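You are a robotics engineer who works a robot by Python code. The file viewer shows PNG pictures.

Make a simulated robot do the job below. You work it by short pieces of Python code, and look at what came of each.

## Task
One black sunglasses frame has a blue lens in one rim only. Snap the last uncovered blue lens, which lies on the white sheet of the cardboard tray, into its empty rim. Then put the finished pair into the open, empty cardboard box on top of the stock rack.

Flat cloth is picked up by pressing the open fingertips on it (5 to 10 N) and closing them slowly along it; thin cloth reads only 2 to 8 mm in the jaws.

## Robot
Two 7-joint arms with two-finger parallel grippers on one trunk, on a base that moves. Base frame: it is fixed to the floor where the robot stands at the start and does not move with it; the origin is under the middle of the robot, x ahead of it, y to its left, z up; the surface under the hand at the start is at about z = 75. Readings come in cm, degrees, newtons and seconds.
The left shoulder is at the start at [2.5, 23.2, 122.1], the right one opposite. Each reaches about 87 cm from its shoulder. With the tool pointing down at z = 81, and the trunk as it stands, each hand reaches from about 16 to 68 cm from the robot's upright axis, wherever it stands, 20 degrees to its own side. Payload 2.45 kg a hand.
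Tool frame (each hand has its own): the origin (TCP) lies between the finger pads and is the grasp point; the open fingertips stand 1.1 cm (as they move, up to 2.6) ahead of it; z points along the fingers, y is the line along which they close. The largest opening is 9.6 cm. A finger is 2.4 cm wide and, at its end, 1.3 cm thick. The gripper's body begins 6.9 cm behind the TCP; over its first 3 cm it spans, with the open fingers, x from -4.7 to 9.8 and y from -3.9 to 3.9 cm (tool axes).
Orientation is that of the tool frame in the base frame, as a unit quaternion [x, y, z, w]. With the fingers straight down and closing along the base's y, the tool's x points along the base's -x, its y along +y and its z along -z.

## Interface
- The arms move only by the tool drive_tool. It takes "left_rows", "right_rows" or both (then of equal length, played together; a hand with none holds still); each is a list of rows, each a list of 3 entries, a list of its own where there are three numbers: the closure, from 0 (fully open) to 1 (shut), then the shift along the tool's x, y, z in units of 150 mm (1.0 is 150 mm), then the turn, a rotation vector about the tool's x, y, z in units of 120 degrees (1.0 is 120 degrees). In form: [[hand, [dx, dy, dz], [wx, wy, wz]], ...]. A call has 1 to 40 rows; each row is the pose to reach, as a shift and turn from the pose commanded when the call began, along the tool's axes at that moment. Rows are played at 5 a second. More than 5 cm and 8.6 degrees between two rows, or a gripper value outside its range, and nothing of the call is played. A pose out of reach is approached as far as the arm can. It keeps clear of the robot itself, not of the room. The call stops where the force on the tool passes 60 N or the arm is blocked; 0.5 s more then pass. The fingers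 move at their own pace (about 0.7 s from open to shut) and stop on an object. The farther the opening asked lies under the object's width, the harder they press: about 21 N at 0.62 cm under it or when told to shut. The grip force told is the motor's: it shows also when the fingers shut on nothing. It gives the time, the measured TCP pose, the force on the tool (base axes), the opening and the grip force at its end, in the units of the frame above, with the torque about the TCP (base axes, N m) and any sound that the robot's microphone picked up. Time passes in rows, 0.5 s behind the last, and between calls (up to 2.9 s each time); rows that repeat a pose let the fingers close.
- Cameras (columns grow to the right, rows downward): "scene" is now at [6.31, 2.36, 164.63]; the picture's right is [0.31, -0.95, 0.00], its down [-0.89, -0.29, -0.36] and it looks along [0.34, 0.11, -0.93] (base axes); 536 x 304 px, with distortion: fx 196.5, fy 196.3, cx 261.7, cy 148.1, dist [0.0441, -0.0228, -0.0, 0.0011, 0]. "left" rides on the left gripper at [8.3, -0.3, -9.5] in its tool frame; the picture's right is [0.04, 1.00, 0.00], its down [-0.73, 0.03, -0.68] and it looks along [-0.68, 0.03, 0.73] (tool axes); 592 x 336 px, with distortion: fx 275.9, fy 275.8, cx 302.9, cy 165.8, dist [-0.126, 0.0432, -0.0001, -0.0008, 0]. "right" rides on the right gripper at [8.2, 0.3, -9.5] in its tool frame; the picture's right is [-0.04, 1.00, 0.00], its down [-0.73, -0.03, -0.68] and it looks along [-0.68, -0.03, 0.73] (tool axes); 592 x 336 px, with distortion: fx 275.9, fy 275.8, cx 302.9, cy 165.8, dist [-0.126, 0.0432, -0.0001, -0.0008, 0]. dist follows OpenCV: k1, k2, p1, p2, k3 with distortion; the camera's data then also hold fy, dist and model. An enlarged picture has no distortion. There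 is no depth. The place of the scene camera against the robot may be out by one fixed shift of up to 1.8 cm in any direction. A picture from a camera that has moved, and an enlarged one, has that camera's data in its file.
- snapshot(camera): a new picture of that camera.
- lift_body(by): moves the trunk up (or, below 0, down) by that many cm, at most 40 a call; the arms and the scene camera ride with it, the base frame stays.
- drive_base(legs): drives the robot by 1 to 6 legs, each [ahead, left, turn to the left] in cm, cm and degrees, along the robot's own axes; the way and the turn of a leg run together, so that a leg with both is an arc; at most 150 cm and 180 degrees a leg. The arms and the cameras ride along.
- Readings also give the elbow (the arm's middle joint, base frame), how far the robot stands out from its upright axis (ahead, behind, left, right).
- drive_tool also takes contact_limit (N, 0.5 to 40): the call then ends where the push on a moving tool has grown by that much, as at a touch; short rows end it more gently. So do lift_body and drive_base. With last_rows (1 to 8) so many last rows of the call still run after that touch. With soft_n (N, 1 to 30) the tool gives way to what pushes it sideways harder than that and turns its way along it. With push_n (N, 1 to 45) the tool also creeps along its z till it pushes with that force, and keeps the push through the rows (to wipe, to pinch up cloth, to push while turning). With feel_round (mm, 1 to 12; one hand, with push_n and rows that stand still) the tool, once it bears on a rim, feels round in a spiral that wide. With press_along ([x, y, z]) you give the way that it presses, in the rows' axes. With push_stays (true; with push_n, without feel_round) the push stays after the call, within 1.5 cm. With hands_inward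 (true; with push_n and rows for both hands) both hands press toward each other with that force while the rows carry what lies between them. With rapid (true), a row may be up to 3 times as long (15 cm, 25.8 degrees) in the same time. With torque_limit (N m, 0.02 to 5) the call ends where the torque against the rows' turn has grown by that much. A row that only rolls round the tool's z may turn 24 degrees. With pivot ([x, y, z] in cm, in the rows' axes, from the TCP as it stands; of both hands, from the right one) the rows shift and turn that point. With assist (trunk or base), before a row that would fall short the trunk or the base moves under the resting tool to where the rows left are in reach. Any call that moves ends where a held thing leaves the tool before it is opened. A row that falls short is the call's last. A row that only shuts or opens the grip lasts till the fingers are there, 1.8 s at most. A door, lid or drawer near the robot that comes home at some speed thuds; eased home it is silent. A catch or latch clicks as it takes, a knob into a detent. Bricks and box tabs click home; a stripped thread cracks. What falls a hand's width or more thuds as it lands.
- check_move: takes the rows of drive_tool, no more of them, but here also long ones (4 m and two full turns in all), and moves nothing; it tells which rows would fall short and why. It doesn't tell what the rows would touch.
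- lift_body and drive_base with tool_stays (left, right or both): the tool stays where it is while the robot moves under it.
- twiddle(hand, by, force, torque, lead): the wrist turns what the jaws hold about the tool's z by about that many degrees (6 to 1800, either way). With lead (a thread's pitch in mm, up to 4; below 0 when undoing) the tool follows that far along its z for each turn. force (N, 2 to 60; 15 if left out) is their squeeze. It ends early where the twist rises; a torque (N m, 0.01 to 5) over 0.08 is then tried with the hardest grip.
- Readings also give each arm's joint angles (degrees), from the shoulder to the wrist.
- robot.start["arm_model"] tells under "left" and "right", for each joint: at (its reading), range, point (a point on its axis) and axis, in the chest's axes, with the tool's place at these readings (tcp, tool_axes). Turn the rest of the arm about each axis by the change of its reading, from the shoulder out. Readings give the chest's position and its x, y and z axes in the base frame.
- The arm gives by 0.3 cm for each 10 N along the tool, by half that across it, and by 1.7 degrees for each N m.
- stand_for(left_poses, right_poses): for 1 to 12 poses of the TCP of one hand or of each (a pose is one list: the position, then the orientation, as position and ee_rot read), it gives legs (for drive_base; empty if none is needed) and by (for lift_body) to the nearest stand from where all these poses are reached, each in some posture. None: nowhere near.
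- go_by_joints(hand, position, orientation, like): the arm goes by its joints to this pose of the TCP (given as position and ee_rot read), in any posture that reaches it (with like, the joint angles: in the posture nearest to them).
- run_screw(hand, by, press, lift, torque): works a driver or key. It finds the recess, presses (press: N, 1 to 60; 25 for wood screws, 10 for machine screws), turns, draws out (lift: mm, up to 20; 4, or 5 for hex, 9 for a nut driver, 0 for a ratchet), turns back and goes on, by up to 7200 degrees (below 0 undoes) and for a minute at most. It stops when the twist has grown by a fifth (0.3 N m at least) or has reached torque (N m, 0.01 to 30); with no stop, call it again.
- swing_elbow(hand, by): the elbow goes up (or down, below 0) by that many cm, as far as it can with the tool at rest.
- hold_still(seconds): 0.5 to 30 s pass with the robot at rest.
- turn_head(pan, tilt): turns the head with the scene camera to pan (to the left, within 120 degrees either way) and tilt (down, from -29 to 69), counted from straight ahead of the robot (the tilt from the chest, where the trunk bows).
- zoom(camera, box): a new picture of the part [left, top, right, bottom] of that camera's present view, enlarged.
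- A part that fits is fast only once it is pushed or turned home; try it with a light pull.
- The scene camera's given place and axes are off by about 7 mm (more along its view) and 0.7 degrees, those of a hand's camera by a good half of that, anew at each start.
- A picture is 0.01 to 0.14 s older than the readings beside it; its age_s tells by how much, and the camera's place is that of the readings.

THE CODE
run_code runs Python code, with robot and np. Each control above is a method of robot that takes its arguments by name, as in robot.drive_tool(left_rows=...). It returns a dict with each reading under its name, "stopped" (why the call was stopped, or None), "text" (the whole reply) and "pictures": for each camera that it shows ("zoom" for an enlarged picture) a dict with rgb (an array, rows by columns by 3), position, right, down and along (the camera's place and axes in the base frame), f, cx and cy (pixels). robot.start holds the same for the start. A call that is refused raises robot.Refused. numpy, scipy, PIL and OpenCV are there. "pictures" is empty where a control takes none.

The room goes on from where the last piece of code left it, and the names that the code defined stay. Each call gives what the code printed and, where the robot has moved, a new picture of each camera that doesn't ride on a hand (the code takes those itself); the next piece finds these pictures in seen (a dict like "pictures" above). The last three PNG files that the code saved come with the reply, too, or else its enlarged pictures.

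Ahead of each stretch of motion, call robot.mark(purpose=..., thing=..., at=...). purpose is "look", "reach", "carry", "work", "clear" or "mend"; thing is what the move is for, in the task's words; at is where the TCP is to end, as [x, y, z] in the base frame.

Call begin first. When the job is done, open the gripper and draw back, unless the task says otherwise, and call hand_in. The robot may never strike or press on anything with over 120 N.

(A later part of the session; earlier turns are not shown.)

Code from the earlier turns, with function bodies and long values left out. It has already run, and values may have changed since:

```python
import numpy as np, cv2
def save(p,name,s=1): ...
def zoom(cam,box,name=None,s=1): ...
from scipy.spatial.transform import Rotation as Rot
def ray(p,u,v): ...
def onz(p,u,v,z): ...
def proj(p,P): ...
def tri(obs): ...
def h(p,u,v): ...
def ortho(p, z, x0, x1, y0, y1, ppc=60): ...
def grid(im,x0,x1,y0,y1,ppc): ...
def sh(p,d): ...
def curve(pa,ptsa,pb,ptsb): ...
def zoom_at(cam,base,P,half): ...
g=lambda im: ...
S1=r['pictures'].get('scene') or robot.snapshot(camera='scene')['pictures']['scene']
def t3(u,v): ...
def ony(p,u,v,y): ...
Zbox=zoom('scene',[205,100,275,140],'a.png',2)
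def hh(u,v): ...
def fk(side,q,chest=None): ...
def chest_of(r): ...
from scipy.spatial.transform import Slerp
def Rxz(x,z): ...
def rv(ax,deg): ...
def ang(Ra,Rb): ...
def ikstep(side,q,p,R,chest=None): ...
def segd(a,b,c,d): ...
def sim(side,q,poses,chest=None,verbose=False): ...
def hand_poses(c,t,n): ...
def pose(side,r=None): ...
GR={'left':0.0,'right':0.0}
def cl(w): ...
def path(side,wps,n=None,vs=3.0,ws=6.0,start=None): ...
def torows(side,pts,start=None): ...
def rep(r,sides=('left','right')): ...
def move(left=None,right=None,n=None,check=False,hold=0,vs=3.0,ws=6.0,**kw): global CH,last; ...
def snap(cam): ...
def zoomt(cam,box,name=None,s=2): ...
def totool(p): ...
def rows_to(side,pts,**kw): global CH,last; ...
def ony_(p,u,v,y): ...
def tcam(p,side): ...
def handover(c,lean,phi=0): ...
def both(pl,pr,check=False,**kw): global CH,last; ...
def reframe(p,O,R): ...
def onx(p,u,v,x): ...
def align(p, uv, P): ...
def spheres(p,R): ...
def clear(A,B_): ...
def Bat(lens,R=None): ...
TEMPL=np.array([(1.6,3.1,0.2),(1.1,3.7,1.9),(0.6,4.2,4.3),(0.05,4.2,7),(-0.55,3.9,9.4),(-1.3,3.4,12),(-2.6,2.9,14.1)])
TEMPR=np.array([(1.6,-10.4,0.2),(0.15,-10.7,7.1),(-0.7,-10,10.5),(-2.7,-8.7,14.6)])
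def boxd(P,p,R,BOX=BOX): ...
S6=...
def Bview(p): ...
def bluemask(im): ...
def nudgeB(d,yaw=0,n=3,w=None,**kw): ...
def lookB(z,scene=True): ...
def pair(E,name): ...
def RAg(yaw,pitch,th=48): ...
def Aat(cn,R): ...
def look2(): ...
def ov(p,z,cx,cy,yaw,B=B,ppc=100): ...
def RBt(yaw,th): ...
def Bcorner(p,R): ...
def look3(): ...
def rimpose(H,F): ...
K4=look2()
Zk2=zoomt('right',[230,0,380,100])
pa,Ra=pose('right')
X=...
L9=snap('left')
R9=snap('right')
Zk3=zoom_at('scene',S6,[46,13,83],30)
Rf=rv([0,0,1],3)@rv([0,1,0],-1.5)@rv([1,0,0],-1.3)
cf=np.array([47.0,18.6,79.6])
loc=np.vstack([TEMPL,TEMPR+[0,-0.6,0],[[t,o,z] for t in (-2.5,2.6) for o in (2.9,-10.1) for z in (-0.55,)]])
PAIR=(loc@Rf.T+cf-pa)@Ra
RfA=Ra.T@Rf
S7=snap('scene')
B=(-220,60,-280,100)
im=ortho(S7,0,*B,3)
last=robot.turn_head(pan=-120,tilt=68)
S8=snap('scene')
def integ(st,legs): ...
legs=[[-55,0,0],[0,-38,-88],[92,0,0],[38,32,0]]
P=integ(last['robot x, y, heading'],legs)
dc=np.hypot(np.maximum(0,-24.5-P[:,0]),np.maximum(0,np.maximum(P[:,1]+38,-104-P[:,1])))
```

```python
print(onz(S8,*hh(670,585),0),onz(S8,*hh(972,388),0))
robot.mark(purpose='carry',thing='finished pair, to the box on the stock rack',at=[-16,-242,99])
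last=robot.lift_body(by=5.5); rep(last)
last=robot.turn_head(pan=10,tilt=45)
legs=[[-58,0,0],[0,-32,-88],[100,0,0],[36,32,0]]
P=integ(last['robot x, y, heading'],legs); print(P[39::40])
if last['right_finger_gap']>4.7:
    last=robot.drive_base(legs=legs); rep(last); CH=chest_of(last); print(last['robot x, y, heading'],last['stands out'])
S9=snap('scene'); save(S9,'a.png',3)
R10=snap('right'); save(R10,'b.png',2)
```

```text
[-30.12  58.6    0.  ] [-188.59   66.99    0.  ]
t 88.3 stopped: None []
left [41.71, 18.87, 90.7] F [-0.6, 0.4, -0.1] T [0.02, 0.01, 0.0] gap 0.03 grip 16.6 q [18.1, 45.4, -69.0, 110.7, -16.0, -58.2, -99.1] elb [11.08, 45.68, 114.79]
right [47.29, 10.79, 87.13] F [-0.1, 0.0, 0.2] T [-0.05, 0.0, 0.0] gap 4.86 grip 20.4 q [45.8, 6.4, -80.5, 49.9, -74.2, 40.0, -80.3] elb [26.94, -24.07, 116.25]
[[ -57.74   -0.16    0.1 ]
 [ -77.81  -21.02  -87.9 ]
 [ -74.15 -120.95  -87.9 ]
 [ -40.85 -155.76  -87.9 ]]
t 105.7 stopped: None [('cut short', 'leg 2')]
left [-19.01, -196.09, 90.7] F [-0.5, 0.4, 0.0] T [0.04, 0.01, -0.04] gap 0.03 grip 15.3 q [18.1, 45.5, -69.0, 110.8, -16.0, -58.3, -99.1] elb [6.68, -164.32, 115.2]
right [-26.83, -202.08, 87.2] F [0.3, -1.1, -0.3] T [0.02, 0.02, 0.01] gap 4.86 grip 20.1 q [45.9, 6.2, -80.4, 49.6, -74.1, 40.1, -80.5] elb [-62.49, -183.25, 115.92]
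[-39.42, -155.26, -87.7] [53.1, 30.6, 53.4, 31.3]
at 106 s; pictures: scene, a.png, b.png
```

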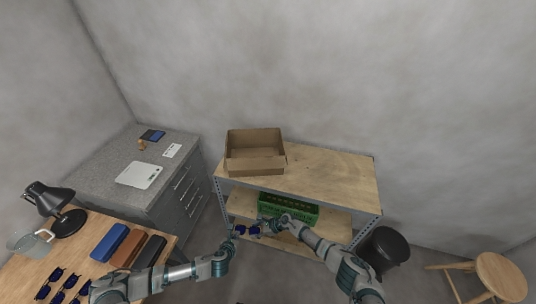

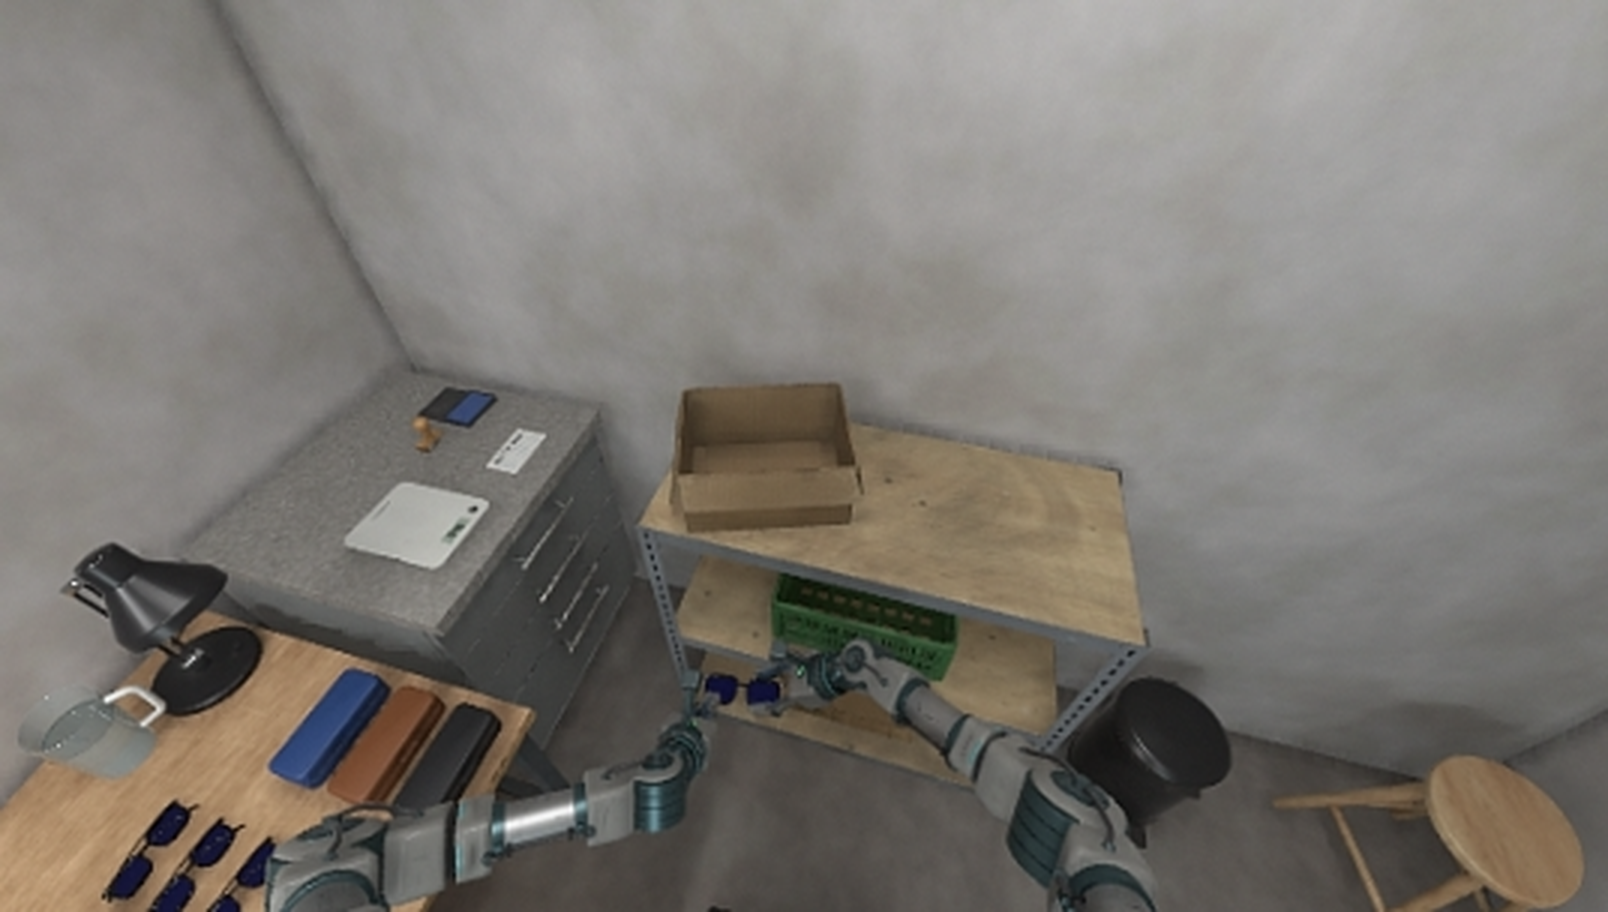

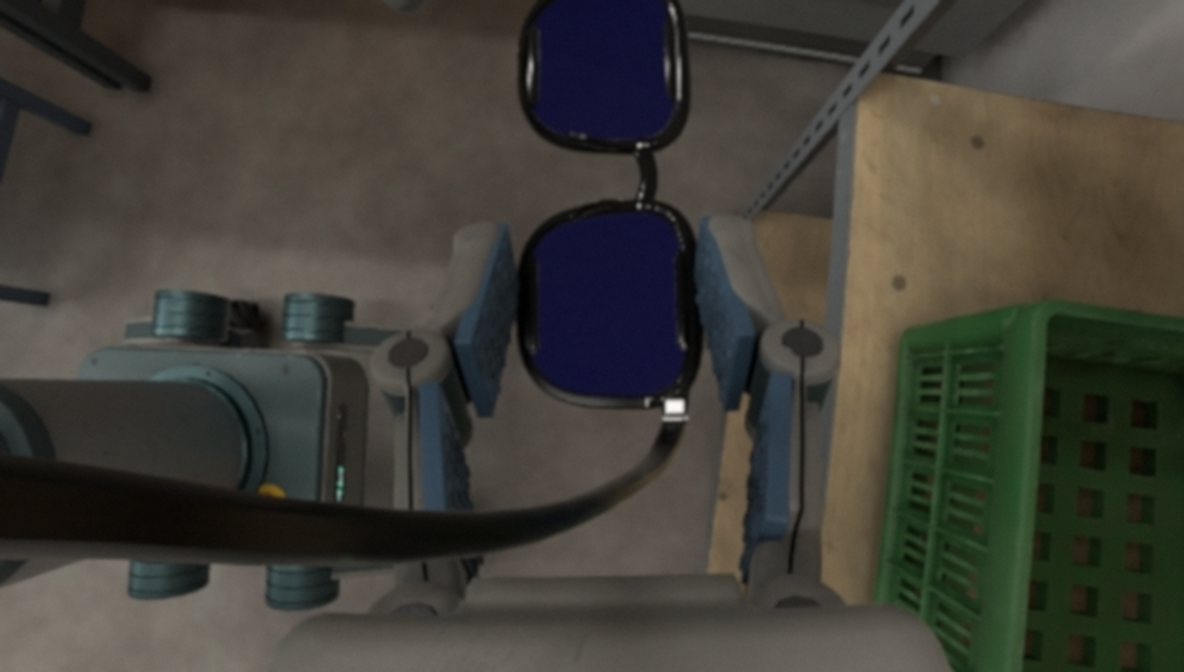

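```python
print(last['text'][-500:])
Zb9=zoom('scene',[205,120,300,185],'a.png',2)
```

```text
3, -1.1, -0.3]
right_torque: [0.02, 0.02, 0.01]
right_finger_gap: 4.86
right_grasp_force: 20.1
right_joint angles: [45.9, 6.2, -80.4, 49.6, -74.1, 40.1, -80.5]
right_elbow: [-62.49, -183.25, 115.92]
trunk travel left (down, up): [-56.3, 0.4]
robot x, y, heading: [-39.42, -155.26, -87.7]
stands out: [53.1, 30.6, 53.4, 31.3]
chest position: [-39.37, -155.7, 139.48]
chest axes: [[0.043, -0.9991, -0.0022], [0.9991, 0.043, -0.0017], [0.0018, -0.0021, 1.0]]
head pan, tilt: [9.9, 44.9]
cut short: leg 2
at 106 s; pictures: a.png
```

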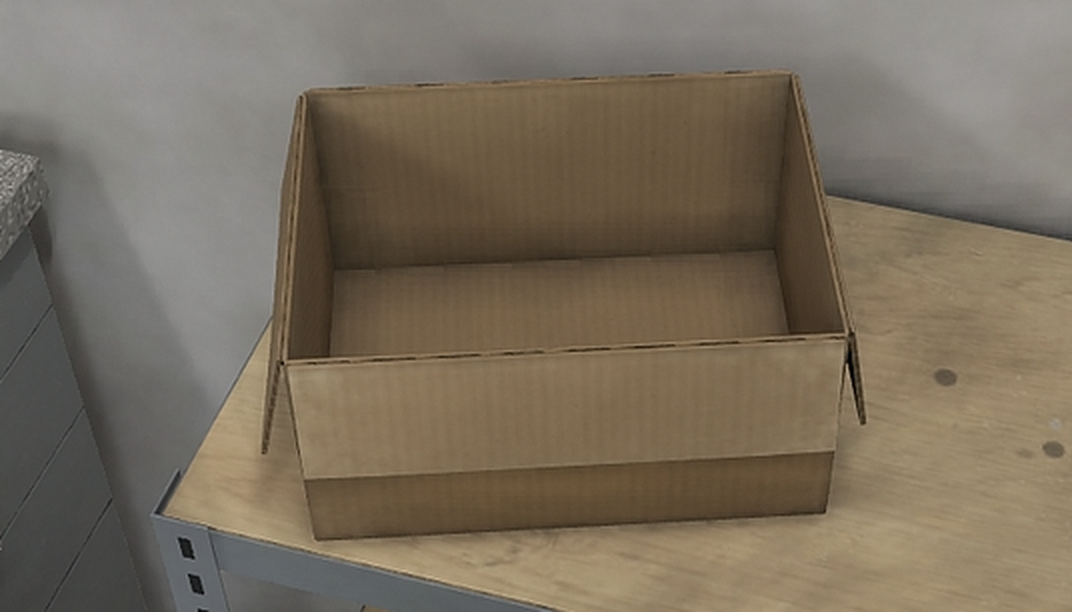

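```python
C={'FLtop':((285,362),(387,266)),'FRtop':((848,334),(772,219)),'BLtop':((304,92),(296,194)),'BRtop':((795,71),(656,154)),'FLbot':((315,541),(400,474)),'FRbot':((826,514),(774,417)),'rackFL':((153,514),(259,484)),'knot':((945,377),(824,366))}
BX={}
for k,(u,v) in C.items():
    BX[k],e=tri([h(Zb9,*u),h(Zbox,*v)]); print(k,BX[k],e)
for z in (108,109,110,111):
    Q=[onz(Zb9,*hh(*C[k][0]),z) for k in ('FLtop','FRtop','BRtop','BLtop')]; print(z,np.mean(Q,0),[round(np.linalg.norm(Q[i]-Q[i-1]),1) for i in range(4)],np.degrees(np.arctan2(*(Q[0]-Q[1])[1::-1])))
for z in (93,94,95,96): print(z,[onz(Zb9,*hh(*uv),z) for uv in ((315,541),(826,514),(334,269),(775,249))])
print('rack foot',onz(R10,*hh(748,215),0), 'stand legs',onz(R10,*hh(88,129),0),onz(R10,*hh(48,298),0), onz(S7,*t3(755,868),0))
```

```text
FLtop [  -5.06 -224.52  111.54] [0.34, 0.34]
FRtop [ -34.27 -232.97  111.57] [0.33, 0.33]
BLtop [   1.36 -246.13  111.53] [0.26, 0.26]
BRtop [ -27.96 -255.    111.37] [0.42, 0.42]
FLbot [  -4.98 -224.2    95.88] [0.29, 0.29]
FRbot [ -34.29 -232.73   95.87] [0.39, 0.39]
rackFL [   5.28 -224.12   95.72] [0.29, 0.29]
knot [ -40.29 -245.44   95.69] [0.36, 0.36]
108 [ -15.86 -243.05  108.  ] [np.float64(23.6), np.float64(31.8), np.float64(23.6), np.float64(32.2)] 16.285221099894777
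109 [ -16.13 -242.02  109.  ] [np.float64(23.3), np.float64(31.4), np.float64(23.3), np.float64(31.7)] 16.285221099894823
110 [ -16.41 -240.99  110.  ] [np.float64(23.0), np.float64(31.0), np.float64(23.0), np.float64(31.3)] 16.285221099894777
111 [ -16.69 -239.97  111.  ] [np.float64(22.7), np.float64(30.6), np.float64(22.7), np.float64(30.9)] 16.285221099894784
93 [array([  -4.26, -226.02,   93.  ]), array([ -34.59, -234.81,   93.  ]), array([   2.16, -248.66,   93.  ]), array([ -27.79, -257.31,   93.  ])]
94 [array([  -4.61, -225.34,   94.  ]), array([ -34.61, -234.04,   94.  ]), array([   1.74, -247.73,   94.  ]), array([ -27.89, -256.3 ,   94.  ])]
95 [array([  -4.97, -224.66,   95.  ]), array([ -34.64, -233.27,   95.  ]), array([   1.31, -246.81,   95.  ]), array([ -28.  , -255.28,   95.  ])]
96 [array([  -5.33, -223.99,   96.  ]), array([ -34.67, -232.5 ,   96.  ]), array([   0.89, -245.89,   96.  ]), array([ -28.1 , -254.27,   96.  ])]
rack foot [   5.05 -225.81    0.  ] stand legs [ 15.68 -90.02   0.  ] [-20.21 -87.99   0.  ] [-15.53 -39.35   0.  ]
at 106 s; pictures: none, as the robot has not moved
```

```python
print('base front',onz(R10,*hh(355,310),10),onz(R10,*hh(365,450),30))
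bc=np.array([-16.7,-239.7,0]); RBX=rv([0,0,1],16.3); ZT,ZF=111.4,96.1
def surf(b,n=5):
    return np.array([[x,y,z] for x in np.linspace(*b[0],n) for y in np.linspace(*b[1],n) for z in np.linspace(*b[2],n)])
ph=np.linspace(0,2*np.pi,24,endpoint=False)
HAND=np.vstack([surf(((-1.3,1.3),(-5.6,5.6),(-7,0))),surf(((-1.25,1.25),(-4.6,4.6),(0,2.35))),surf(((-2.4,2.4),(-3.9,3.9),(-12,-6.9))),surf(((-4.7,0),(-2,2),(-13,-7.5))),surf(((6.7,10.5),(-1.2,1.8),(-12.5,-8.3)))]+
 [np.stack([4.2*np.cos(ph),4.2*np.sin(ph),np.full(24,z)],1) for z in np.arange(-19,-11,0.5)]+
 [np.stack([5.3*np.cos(ph)*np.cos(e),5.3*np.sin(ph)*np.cos(e),np.full(24,-20.65+5.3*np.sin(e))],1) for e in np.linspace(-1.5,1.5,15)])
def wallclear(P):
    Q=(P-bc)@RBX; dz=np.maximum(0,Q[:,2]-ZT); d=np.minimum(14.9-abs(Q[:,0]),11-abs(Q[:,1]))
    return float(np.min(np.where(dz>0,np.hypot(np.where(d>0,d,np.maximum(0,-d-0.6)),dz),d)))
def boxpose(tilt,yaw,dx,dy):
    Rf_=rv([0,0,1],16.3-90+yaw)@rv([1,0,0],-tilt); R=Rf_@RfA.T
    p=bc+RBX@[dx,dy,0]; p[2]=ZF-(PAIR@R.T)[:,2].min(); return p,R
for tilt in (4,6,8,10):
    best=max(((min(wallclear(HAND@R.T+p),wallclear(PAIR@R.T+p)),yaw,dx,dy) for yaw in (-15,-22,-28,-34) for dx in np.arange(-2,4,0.25) for dy in np.arange(-3,1.1,0.25) for p,R in [boxpose(tilt,yaw,dx,dy)]))
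    p,R=boxpose(tilt,*best[1:]); print(tilt,best,p,'corner height',(p+R@[-1.2,0,2.35])[2]-ZF)
```

```text
base front [ -19.2  -158.46   10.  ] [ -39.17 -171.54   30.  ]
4 (0.5481623373004769, -34, np.float64(3.0), np.float64(-2.25)) [ -13.19 -241.02   99.4 ] corner height 0.7980213311607542
6 (0.94607785065668, -34, np.float64(2.5), np.float64(-2.0)) [ -13.74 -240.92   99.77] corner height 1.133994935820752
8 (1.40730878927221, -34, np.float64(1.75), np.float64(-1.75)) [ -14.53 -240.89  100.12] corner height 1.468586942329992
10 (1.7860398449312664, -34, np.float64(1.0), np.float64(-1.25)) [ -15.39 -240.62  100.48] corner height 1.801389701868473
at 106 s; pictures: none, as the robot has not moved
```

```python
Pbox,Rbox=boxpose(9,-34,1.4,-1.5)
x,y,hd=last['robot x, y, heading']; RH=rv([0,0,1],hd); O=np.array([x,y,0])
shift=np.array([-25.5-x,-188.5-y,0]); leg=RH.T@shift; print(leg)
pa,Ra=pose('right'); pb,Rb=pose('left')
up=Pbox-shift; up[2]=118.5
RLt=RH@RBt(-10,18)
wl=[(O+RH@[33,22,92],RH@RBt(-6,36),cl(3)),(O+RH@[23,24,91],RLt,0.0)]
wr=[(pa+(up-pa)*[0.4,0.4,0.5],Slerp([0,1],Rot.from_matrix([Ra,Rbox]))(0.4).as_matrix()),(up,Rbox)]
print(sim('left',last['left_joint angles'],[w[:2] for w in wl],verbose=True))
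print(sim('right',last['right_joint angles'],wr+[(Pbox-shift,Rbox)],verbose=True))
pl=path('left',wl,11); pr=path('right',wr,16)
c2=[boxd(PAIR@b[1].T+b[0],a[0],a[1]) for a,b in zip(pl,pr)]; print(c2)
t1=robot.check_move(left_rows=torows('left',pl))['text']; t2=robot.check_move(right_rows=torows('right',pr+[(Pbox-shift,Rbox,GR['right'])]))['text']; print(t1,t2)
if t1.startswith('every') and t2.startswith('every'):
    r=both(pl,pr)
    if r['stopped'] is None:
        last=robot.drive_base(legs=[[float(leg[0]),float(leg[1]),0]]); rep(last); CH=chest_of(last); print(last['robot x, y, heading'],last['stands out'])
    S10=snap('scene'); Zb10=zoom_at('scene',S10,[-16.7,-239.7,108],75); save(Zb10,'a.png',2)
    R11=snap('right'); save(R11,'b.png',2)
```

```text
[33.77 12.57  0.  ]
left [  16.   57.  -71.  124.   -4.  -61. -103.] elbow [  11. -162.  120.] wrist [ -15. -175.  109.] 0.0
left [  14.   65.  -76.  132.   11.  -65. -110.] elbow [  14. -160.  123.] wrist [ -14. -171.  111.] 0.0
(43, np.float64(0.0), 99, 12, -99, array([  14.,   65.,  -76.,  132.,   11.,  -65., -110.]))
right [ 64.  19. -91.  81. -90.  37. -33.] elbow [ -70. -189.  125.] wrist [ -42. -203.  117.] 0.0
right [ 82.  21. -89.  92. -97.  48.   0.] elbow [ -71. -191.  135.] wrist [ -42. -204.  134.] 0.0
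right [  66.   17.  -95.   78. -104.   34.   -9.] elbow [ -68. -189.  126.] wrist [ -42. -204.  116.] 0.0
(138, np.float64(0.0), 99, 33, -99, array([  66.,   17.,  -95.,   78., -104.,   34.,   -9.]))
[2.1, 3.1, 3.7, 5.6, 8.8, 12.1, 15.0, 15.9, 17.6, 19.5, 21.1]
every row is in reach every row is in reach
t 109.1 stopped: None [("left joints allow a turn about the tool's z of", [100.0, -340.0]), ("right joints allow a turn about the tool's z of", [210.0, -170.0])]
left [-14.32, -177.41, 91.07] F [-0.5, 0.1, -1.1] T [-0.01, 0.03, 0.0] gap 9.61 grip 0.2 q [14.4, 64.9, -75.8, 132.5, 10.7, -65.1, -110.0] elb [13.59, -159.87, 123.02]
right [-28.84, -207.48, 118.61] F [0.7, 0.1, -0.8] T [0.0, 0.02, -0.01] gap 4.86 grip 20.5 q [81.7, 22.1, -87.5, 93.1, -97.8, 49.1, 0.5] elb [-71.26, -191.24, 134.88]
t 112.0 stopped: None []
left [-0.44, -210.23, 91.14] F [0.4, 0.1, -0.8] T [-0.01, 0.02, -0.04] gap 9.61 grip 0.0 q [14.4, 64.9, -75.8, 132.5, 10.7, -65.0, -110.0] elb [27.43, -192.65, 123.36]
right [-15.01, -240.41, 118.36] F [-0.5, 0.7, -0.5] T [-0.03, -0.01, 0.01] gap 4.86 grip 19.9 q [81.7, 22.0, -87.5, 92.9, -97.8, 49.0, 0.4] elb [-57.64, -223.94, 135.21]
[-25.68, -188.07, -87.7] [57.0, 29.2, 60.1, 39.4]
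at 112 s; pictures: scene, a.png, b.png
```

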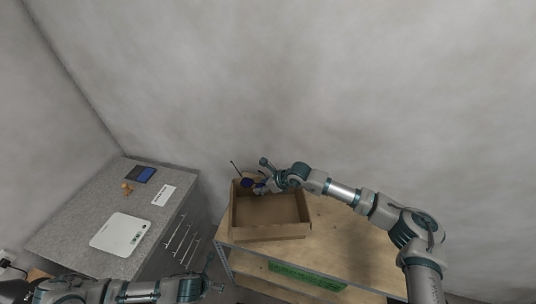

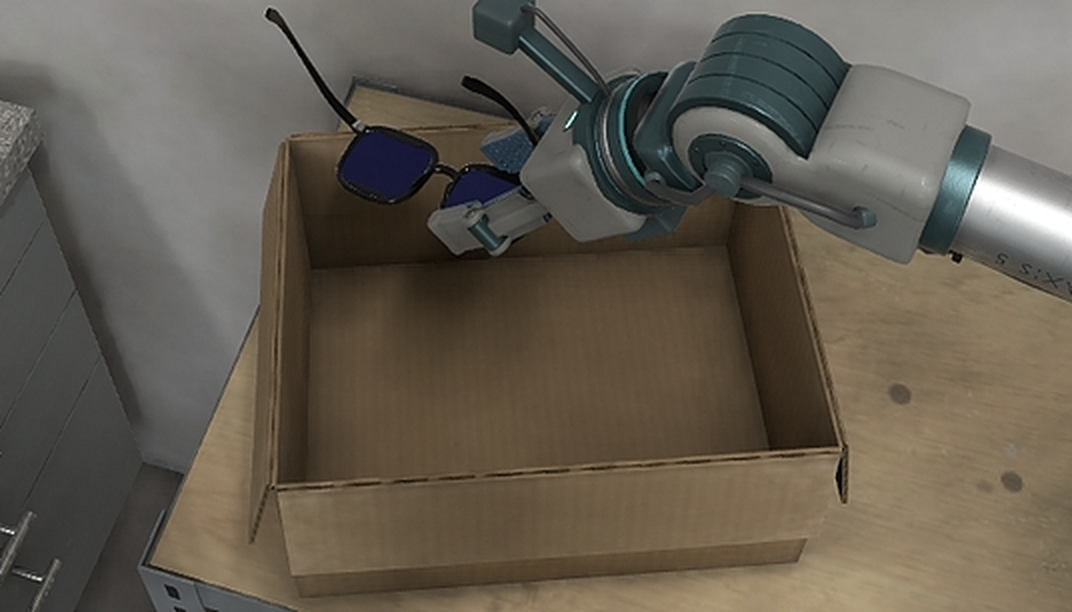

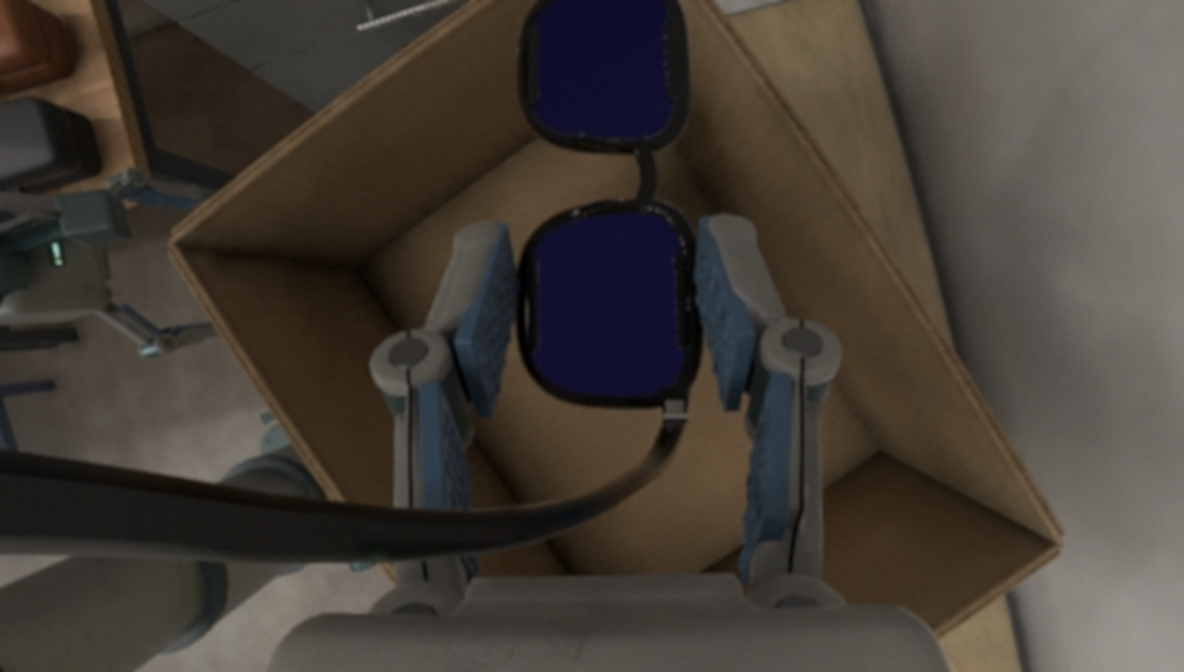

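```python
for z in (110.5,111,111.5):
    a=onz(R11,*hh(176,244),z); b=onz(R11,*hh(1056,541),z); print(z,a,b,(a+b)/2,np.linalg.norm(a-b))
for z in (95.5,96,96.5):
    a=onz(R11,*hh(362,268),z); b=onz(R11,*hh(882,452),z); print(z,a,b,(a+b)/2,np.linalg.norm(a-b))
pa,Ra=pose('right')
hl=pa+Ra@PAIR[0]; Zs_=align(Zb10,(358,127),hl); print('scene shift',Zs_['position']-Zb10['position'])
print('FL',tri([h(R11,176,244),h(Zs_,275,486)]),'BRbot',tri([h(R11,882,452),h(Zs_,726,246)]))
im=cv2.resize(Zb10['rgb'],None,fx=2,fy=2,interpolation=cv2.INTER_CUBIC)
for uv in proj(Zs_,HAND@Ra.T+pa)*2+.5: cv2.circle(im,tuple(uv.round().astype(int)),0,(255,255,0),-1)
for uv in proj(Zs_,PAIR@Ra.T+pa)*2+.5: cv2.circle(im,tuple(uv.round().astype(int)),2,(255,0,0),-1)
save(im,'a.png')
```

```text
110.5 [  -6.25 -224.42  110.5 ] [ -29.13 -254.34  110.5 ] [ -17.69 -239.38  110.5 ] 37.66091313125635
111 [  -6.46 -224.82  111.  ] [ -28.78 -254.01  111.  ] [ -17.62 -239.41  111.  ] 36.746369344678975
111.5 [  -6.67 -225.22  111.5 ] [ -28.43 -253.68  111.5 ] [ -17.55 -239.45  111.5 ] 35.8318255581016
95.5 [  -6.4  -225.19   95.5 ] [ -29.2  -254.08   95.5 ] [ -17.8  -239.63   95.5 ] 36.79737142945393
96 [  -6.52 -225.41   96.  ] [ -28.99 -253.89   96.  ] [ -17.75 -239.65   96.  ] 36.2804092008862
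96.5 [  -6.63 -225.63   96.5 ] [ -28.79 -253.7    96.5 ] [ -17.71 -239.66   96.5 ] 35.763446972318405
scene shift [-1.18  0.27 -0.51]
FL (array([  -6.44, -224.52,  110.61]), [0.13, 0.13]) BRbot (array([ -29.29, -254.17,   95.3 ]), [0.02, 0.02])
at 112 s; pictures: a.png
```

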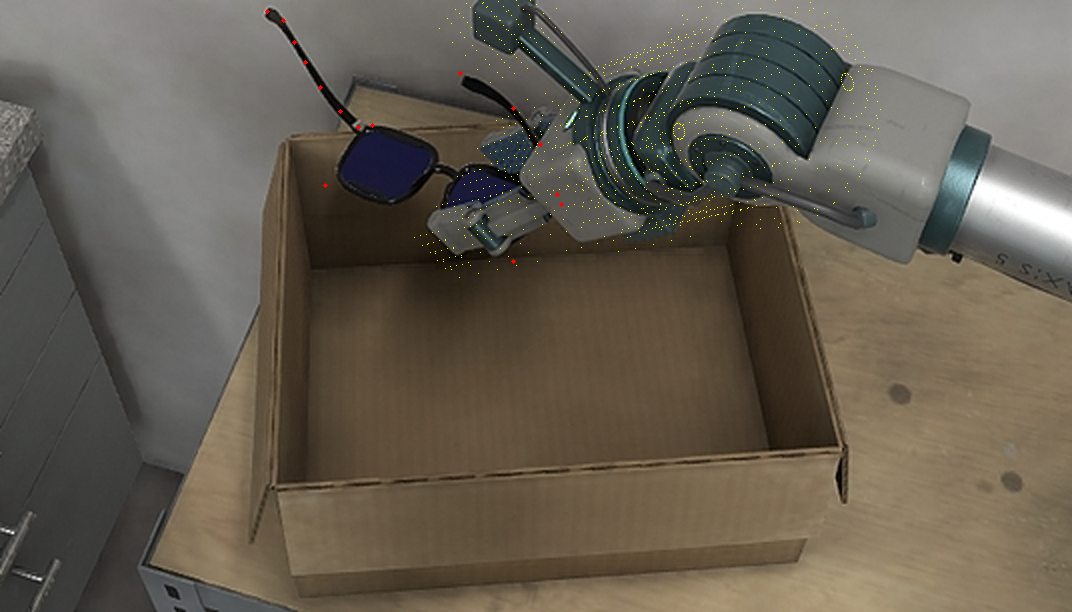

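```python
bc=np.array([-17.75,-239.5,0]); ZT,ZF=110.6,95.4
Pbox,Rbox=boxpose(8.5,-34,1.5,-1.6); print(Pbox,wallclear(HAND@Rbox.T+Pbox),wallclear(PAIR@Rbox.T+Pbox))
robot.mark(purpose='carry',thing='finished pair, into the cardboard box',at=Pbox.tolist())
r=move(right=[(Pbox+[0,0,13],Rbox),(Pbox+[0,0,2.5],Rbox)],n=11)
if r['stopped'] is None and np.linalg.norm(r['right_wrist_force'])<2.5:
    r=move(right=[(Pbox,Rbox)],n=7,contact_limit=2.5)
Zb11=zoom_at('scene',S10,[-16.7,-239.7,103],65); save(Zb11,'a.png',2)
R12=snap('right'); save(g(R12['rgb']),'b.png',2)
```

```text
[ -15.86 -240.61   99.51] 1.5857057671187562 1.6105495111342645
t 114.7 stopped: None [("right joints allow a turn about the tool's z of", [220.0, -160.0])]
right [-15.72, -240.65, 102.09] F [-0.6, 0.2, -0.3] T [-0.03, 0.03, -0.01] gap 4.86 grip 20.0 q [66.6, 19.5, -92.7, 82.0, -105.9, 36.2, -7.5] elb [-56.24, -222.19, 126.2]
t 116.3 stopped: None [("right joints allow a turn about the tool's z of", [230.0, -160.0])]
right [-15.95, -240.6, 99.64] F [0.7, -0.7, -0.6] T [0.01, 0.0, 0.02] gap 4.86 grip 20.3 q [64.9, 18.5, -94.1, 78.4, -103.3, 33.2, -11.8] elb [-55.6, -221.58, 125.03]
at 116 s; pictures: scene, a.png, b.png
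```

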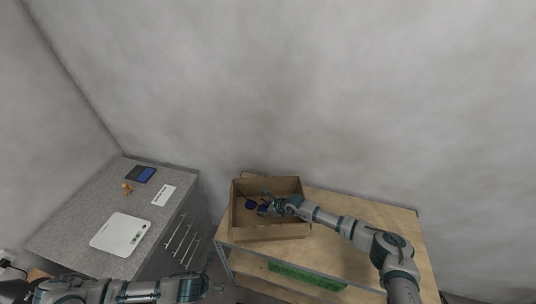

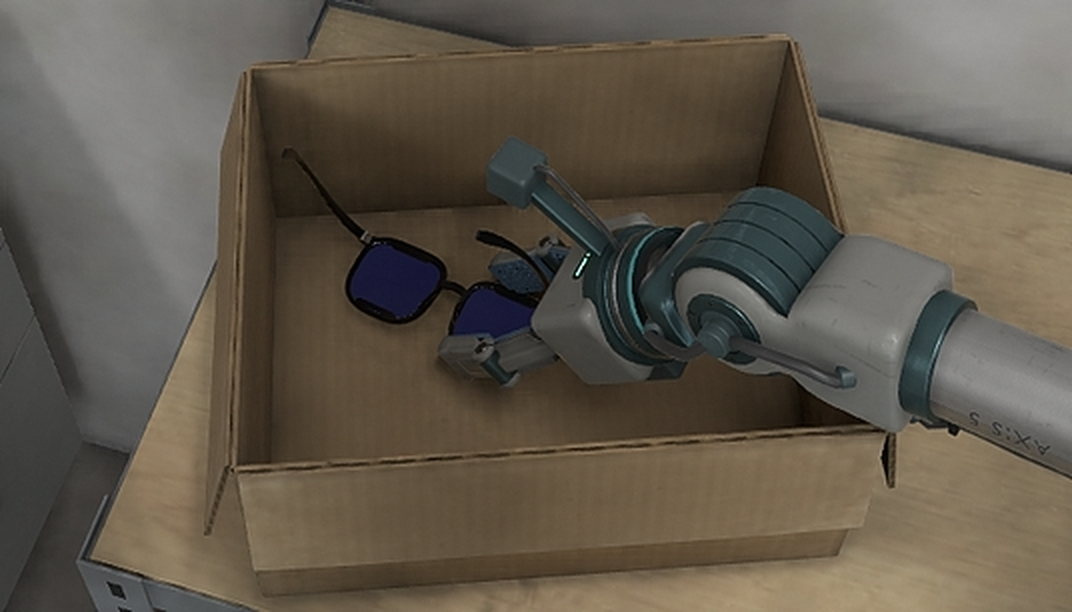

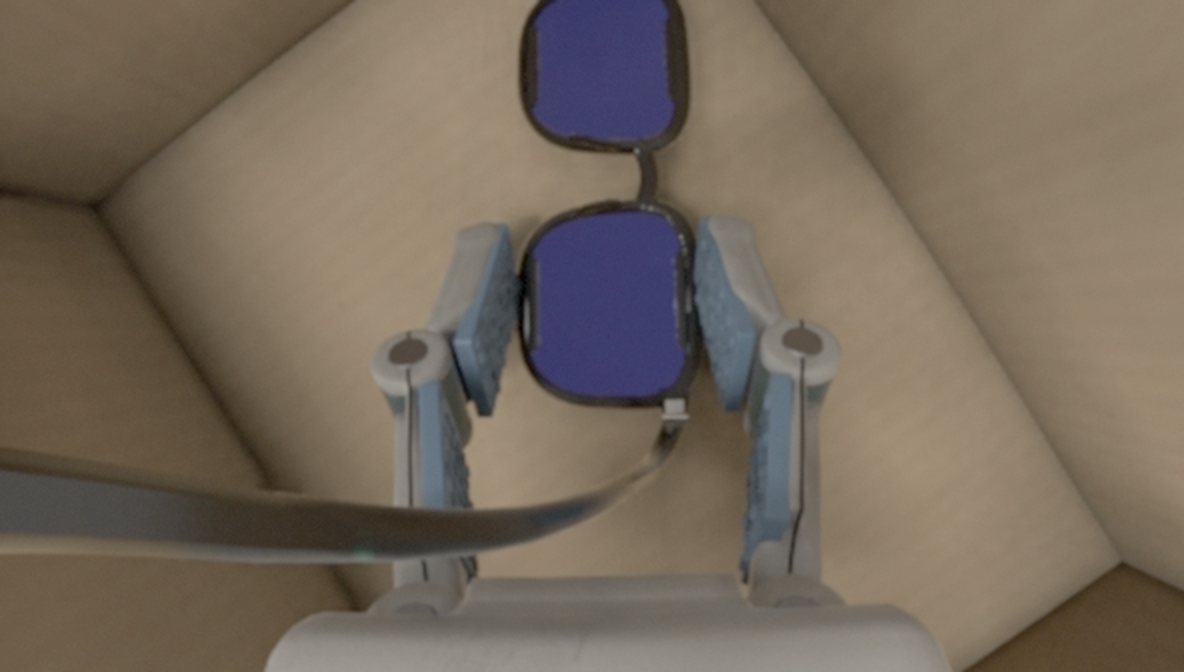

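```python
a=tri([h(R11,362,268),h(R12,97,205)]); b=tri([h(R11,882,452),h(R12,1121,564)]); print(a,b)
zf=(a[0][2]+b[0][2])/2; pa,Ra=pose('right'); low=(PAIR@Ra.T+pa)[:,2].min(); print(zf,low)
dz=float(np.clip(low-zf+0.55,0.3,1.3)); print(dz,wallclear(HAND@Ra.T+pa-[0,0,dz]))
r=move(right=[(pa-[0,0,dz],Ra)],n=7,contact_limit=2.5)
R13=snap('right'); save(g(R13['rgb']),'b.png',2)
Zb12=zoom_at('scene',S10,[-16.7,-239.7,103],65); save(Zb12,'a.png',2)
```

```text
(array([  -6.31, -224.87,   94.86]), [0.07, 0.07]) (array([ -29.27, -254.22,   95.22]), [0.05, 0.05])
95.04004454866552 95.52943587170103
1.0393913230355054 0.8077423793595765
t 118.2 stopped: None [("right joints allow a turn about the tool's z of", [230.0, -160.0])]
right [-15.91, -240.65, 98.57] F [-0.1, 0.4, 1.2] T [-0.03, -0.1, -0.03] gap 4.86 grip 20.4 q [63.9, 18.1, -94.2, 77.0, -102.7, 32.3, -13.5] elb [-55.17, -221.43, 124.46]
at 118 s; pictures: scene, b.png, a.png
```

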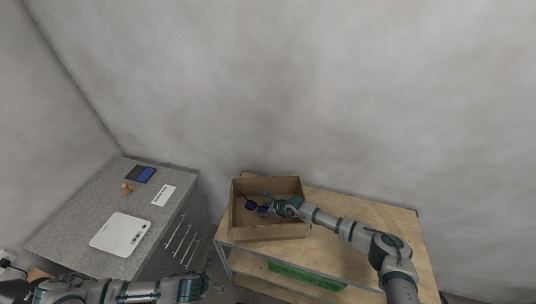

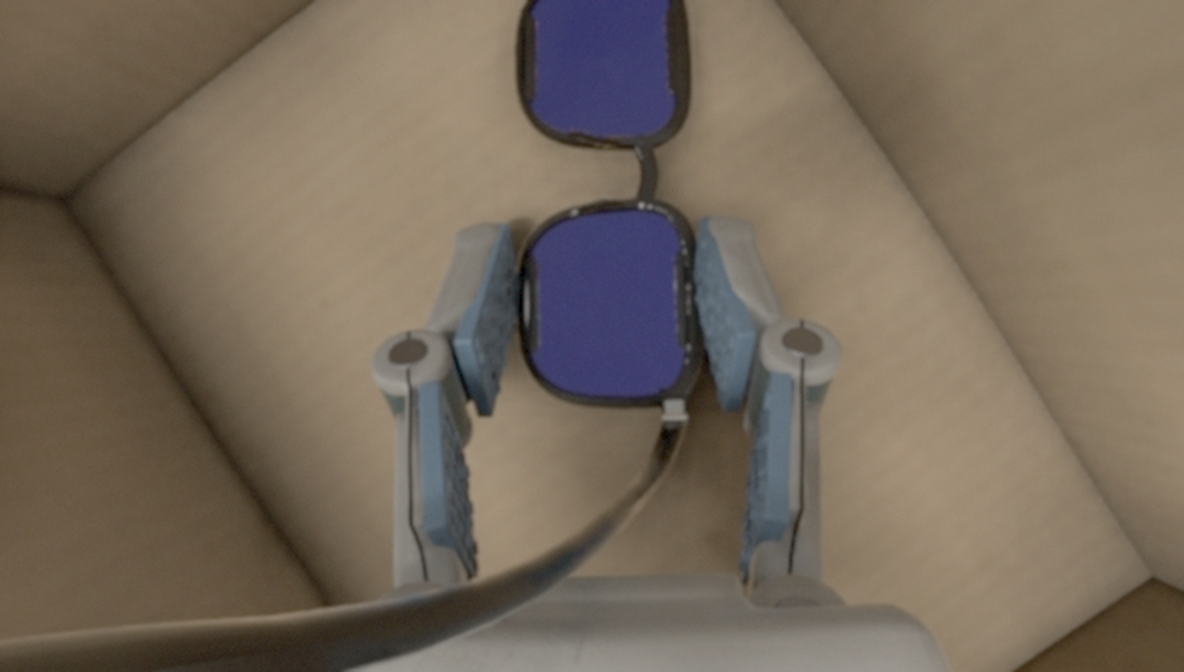

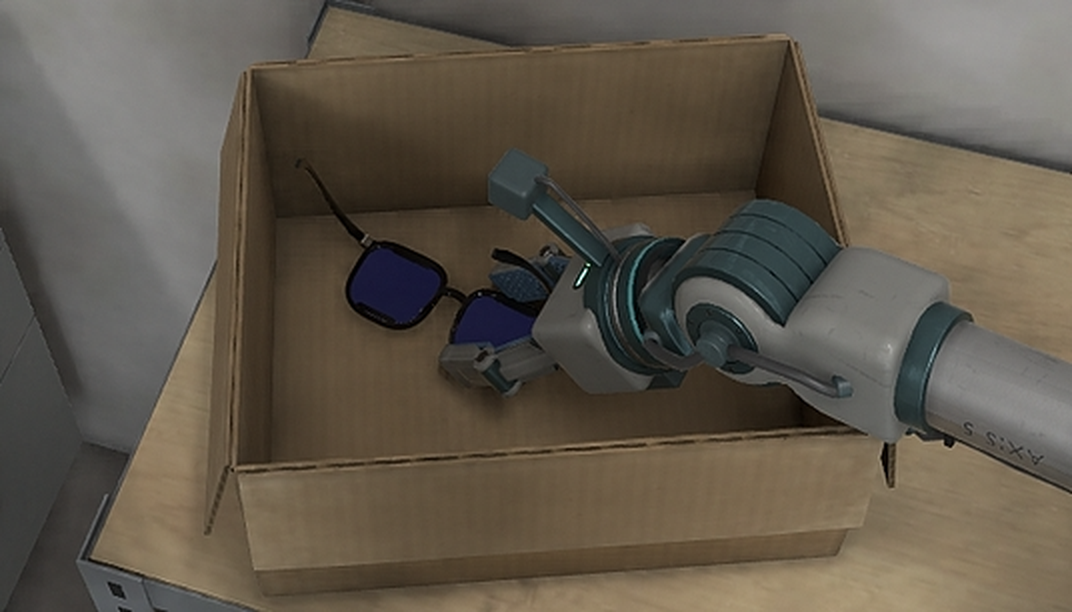

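```python
pa,Ra=pose('right'); z=Ra[:,2]
endp=pa-z*9+[-6,14,16]
robot.mark(purpose='clear',thing='finished pair',at=endp.tolist())
g0=GR['right']; GR['right']=cl(6.5)
pts=[(pa,Ra,cl(4.8)),(pa,Ra,cl(5.6)),(pa,Ra,cl(6.5))]+path('right',[(pa-z*2+[0,0,0.5],Ra,cl(7.8)),(pa-z*7+[0,0,2.5],Ra,cl(8)),(pa-z*9+[0,0,11],Ra,cl(8.5)),(endp,Ra,0.0)],16)
GR['right']=g0
H2_=np.vstack([HAND,surf(((-1.3,1.3),(-6.5,6.5),(-4,2.2)))])
cs=[round(wallclear(H2_@R.T+p),1) for p,R,_ in pts]; print(cs)
txt=robot.check_move(right_rows=torows('right',pts))['text']; print(txt)
if min(cs)>0.6 and txt.startswith('every'):
    r=rows_to('right',pts); print(r['text'][-120:])
S11=snap('scene')
Zb13=zoom_at('scene',S11,[-16.7,-239.7,103],65); save(Zb13,'a.png',2)
Zb14=zoom_at('scene',S11,[-11,-242,98],22); save(g(Zb14['rgb']),'b.png',2)
R14=snap('right'); save(R14,'c.png',2)
```

```text
[0.7, 0.7, 0.7, 0.8, 1.1, 2.1, 2.0, 2.4, 2.7, 4.0, 4.9, 5.5, 5.8, 6.3, 7.1, 7.8, 8.1, 8.1, 8.2]
every row is in reach
t 122.9 stopped: None [("right joints allow a turn about the tool's z of", [160.0, -250.0])]
right [-27.52, -224.87, 121.39] F [0.8, -0.6, 0.3] T [-0.02, 0.01, 0.01] gap 9.36 grip 0.1 q [82.3, 50.2, -87.1, 135.6, -107.9, 51.7, 19.3] elb [-72.06, -216.38, 136.37]
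6]
chest axes: [[0.043, -0.9991, -0.0015], [0.9991, 0.043, -0.0006], [0.0007, -0.0015, 1.0]]
head pan, tilt: [9.9, 44.9]
at 123 s; pictures: scene, a.png, b.png, c.png
```

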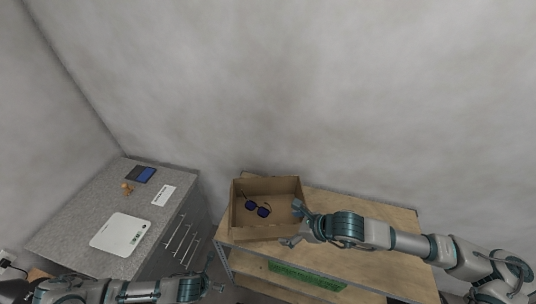

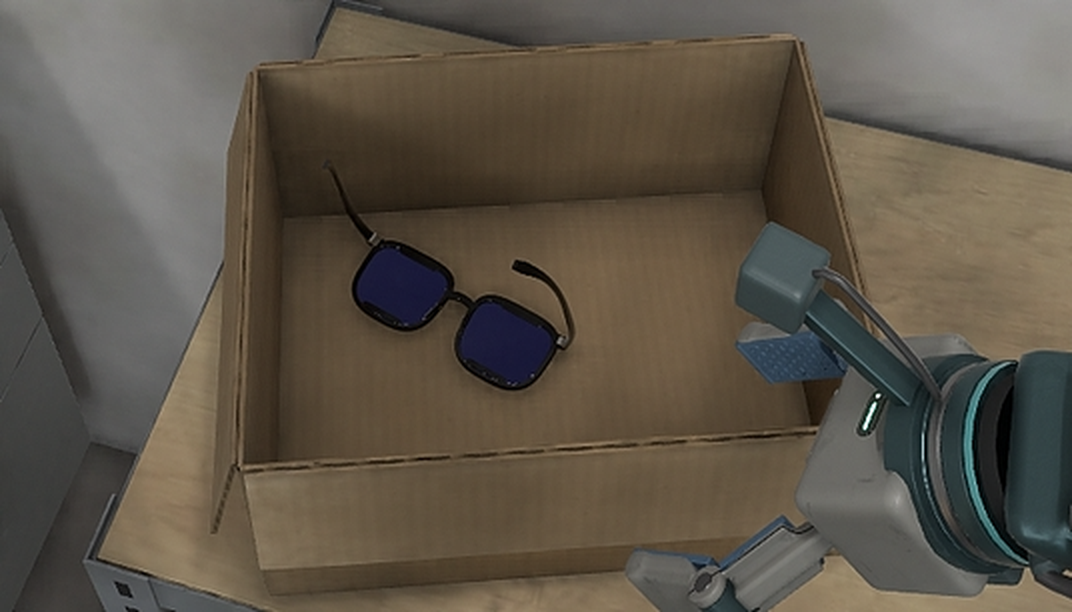

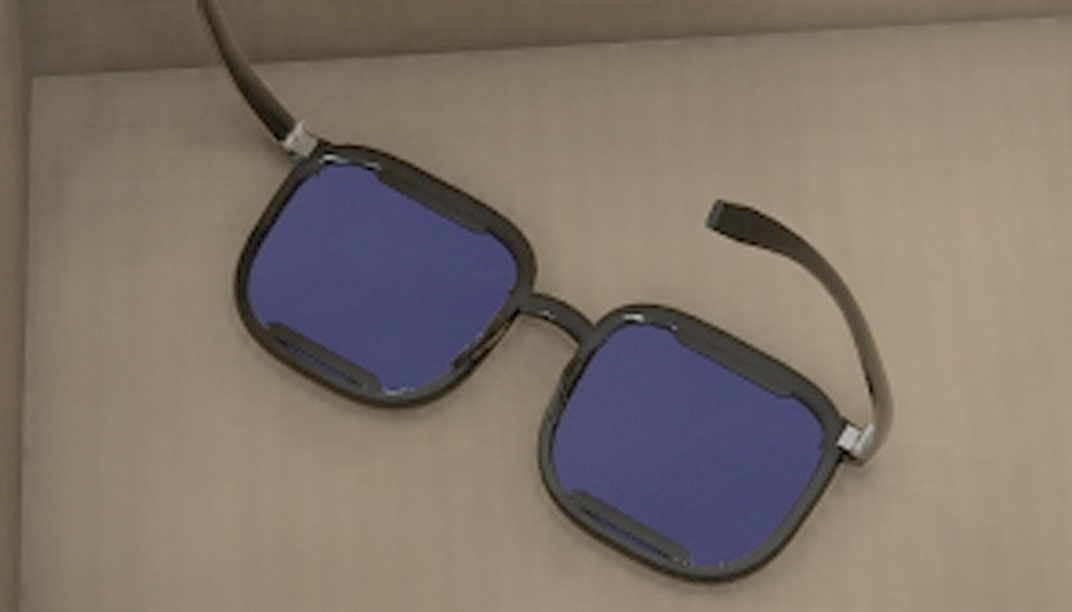

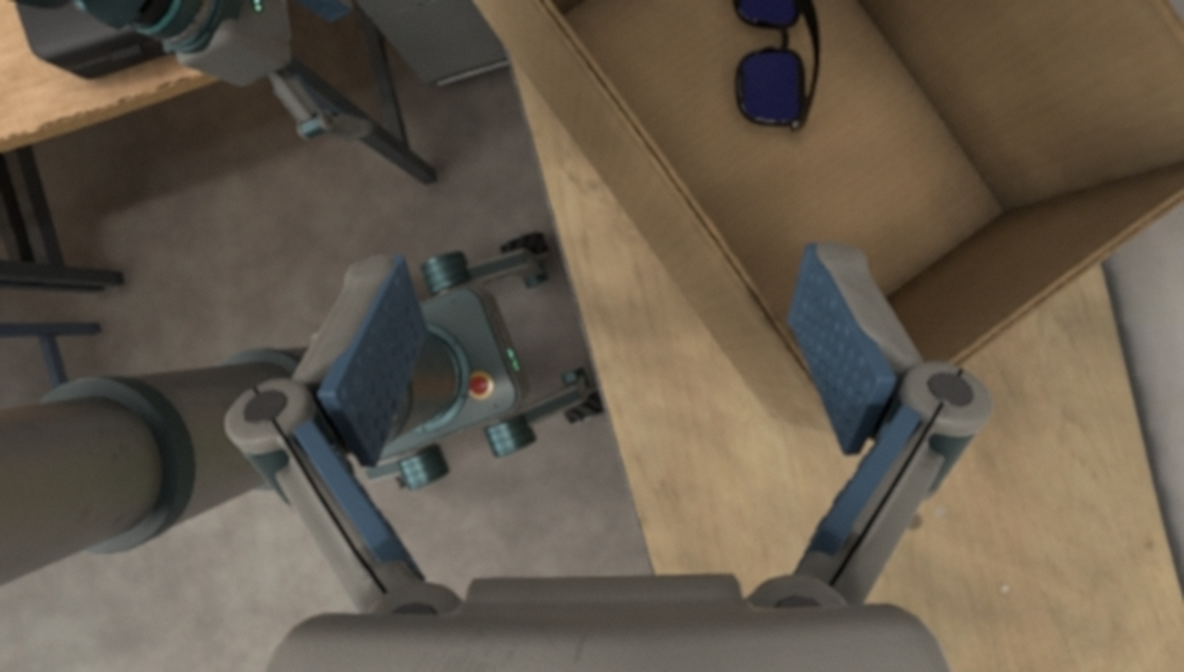

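Request:
hand_in()

```text
Handed in.
```

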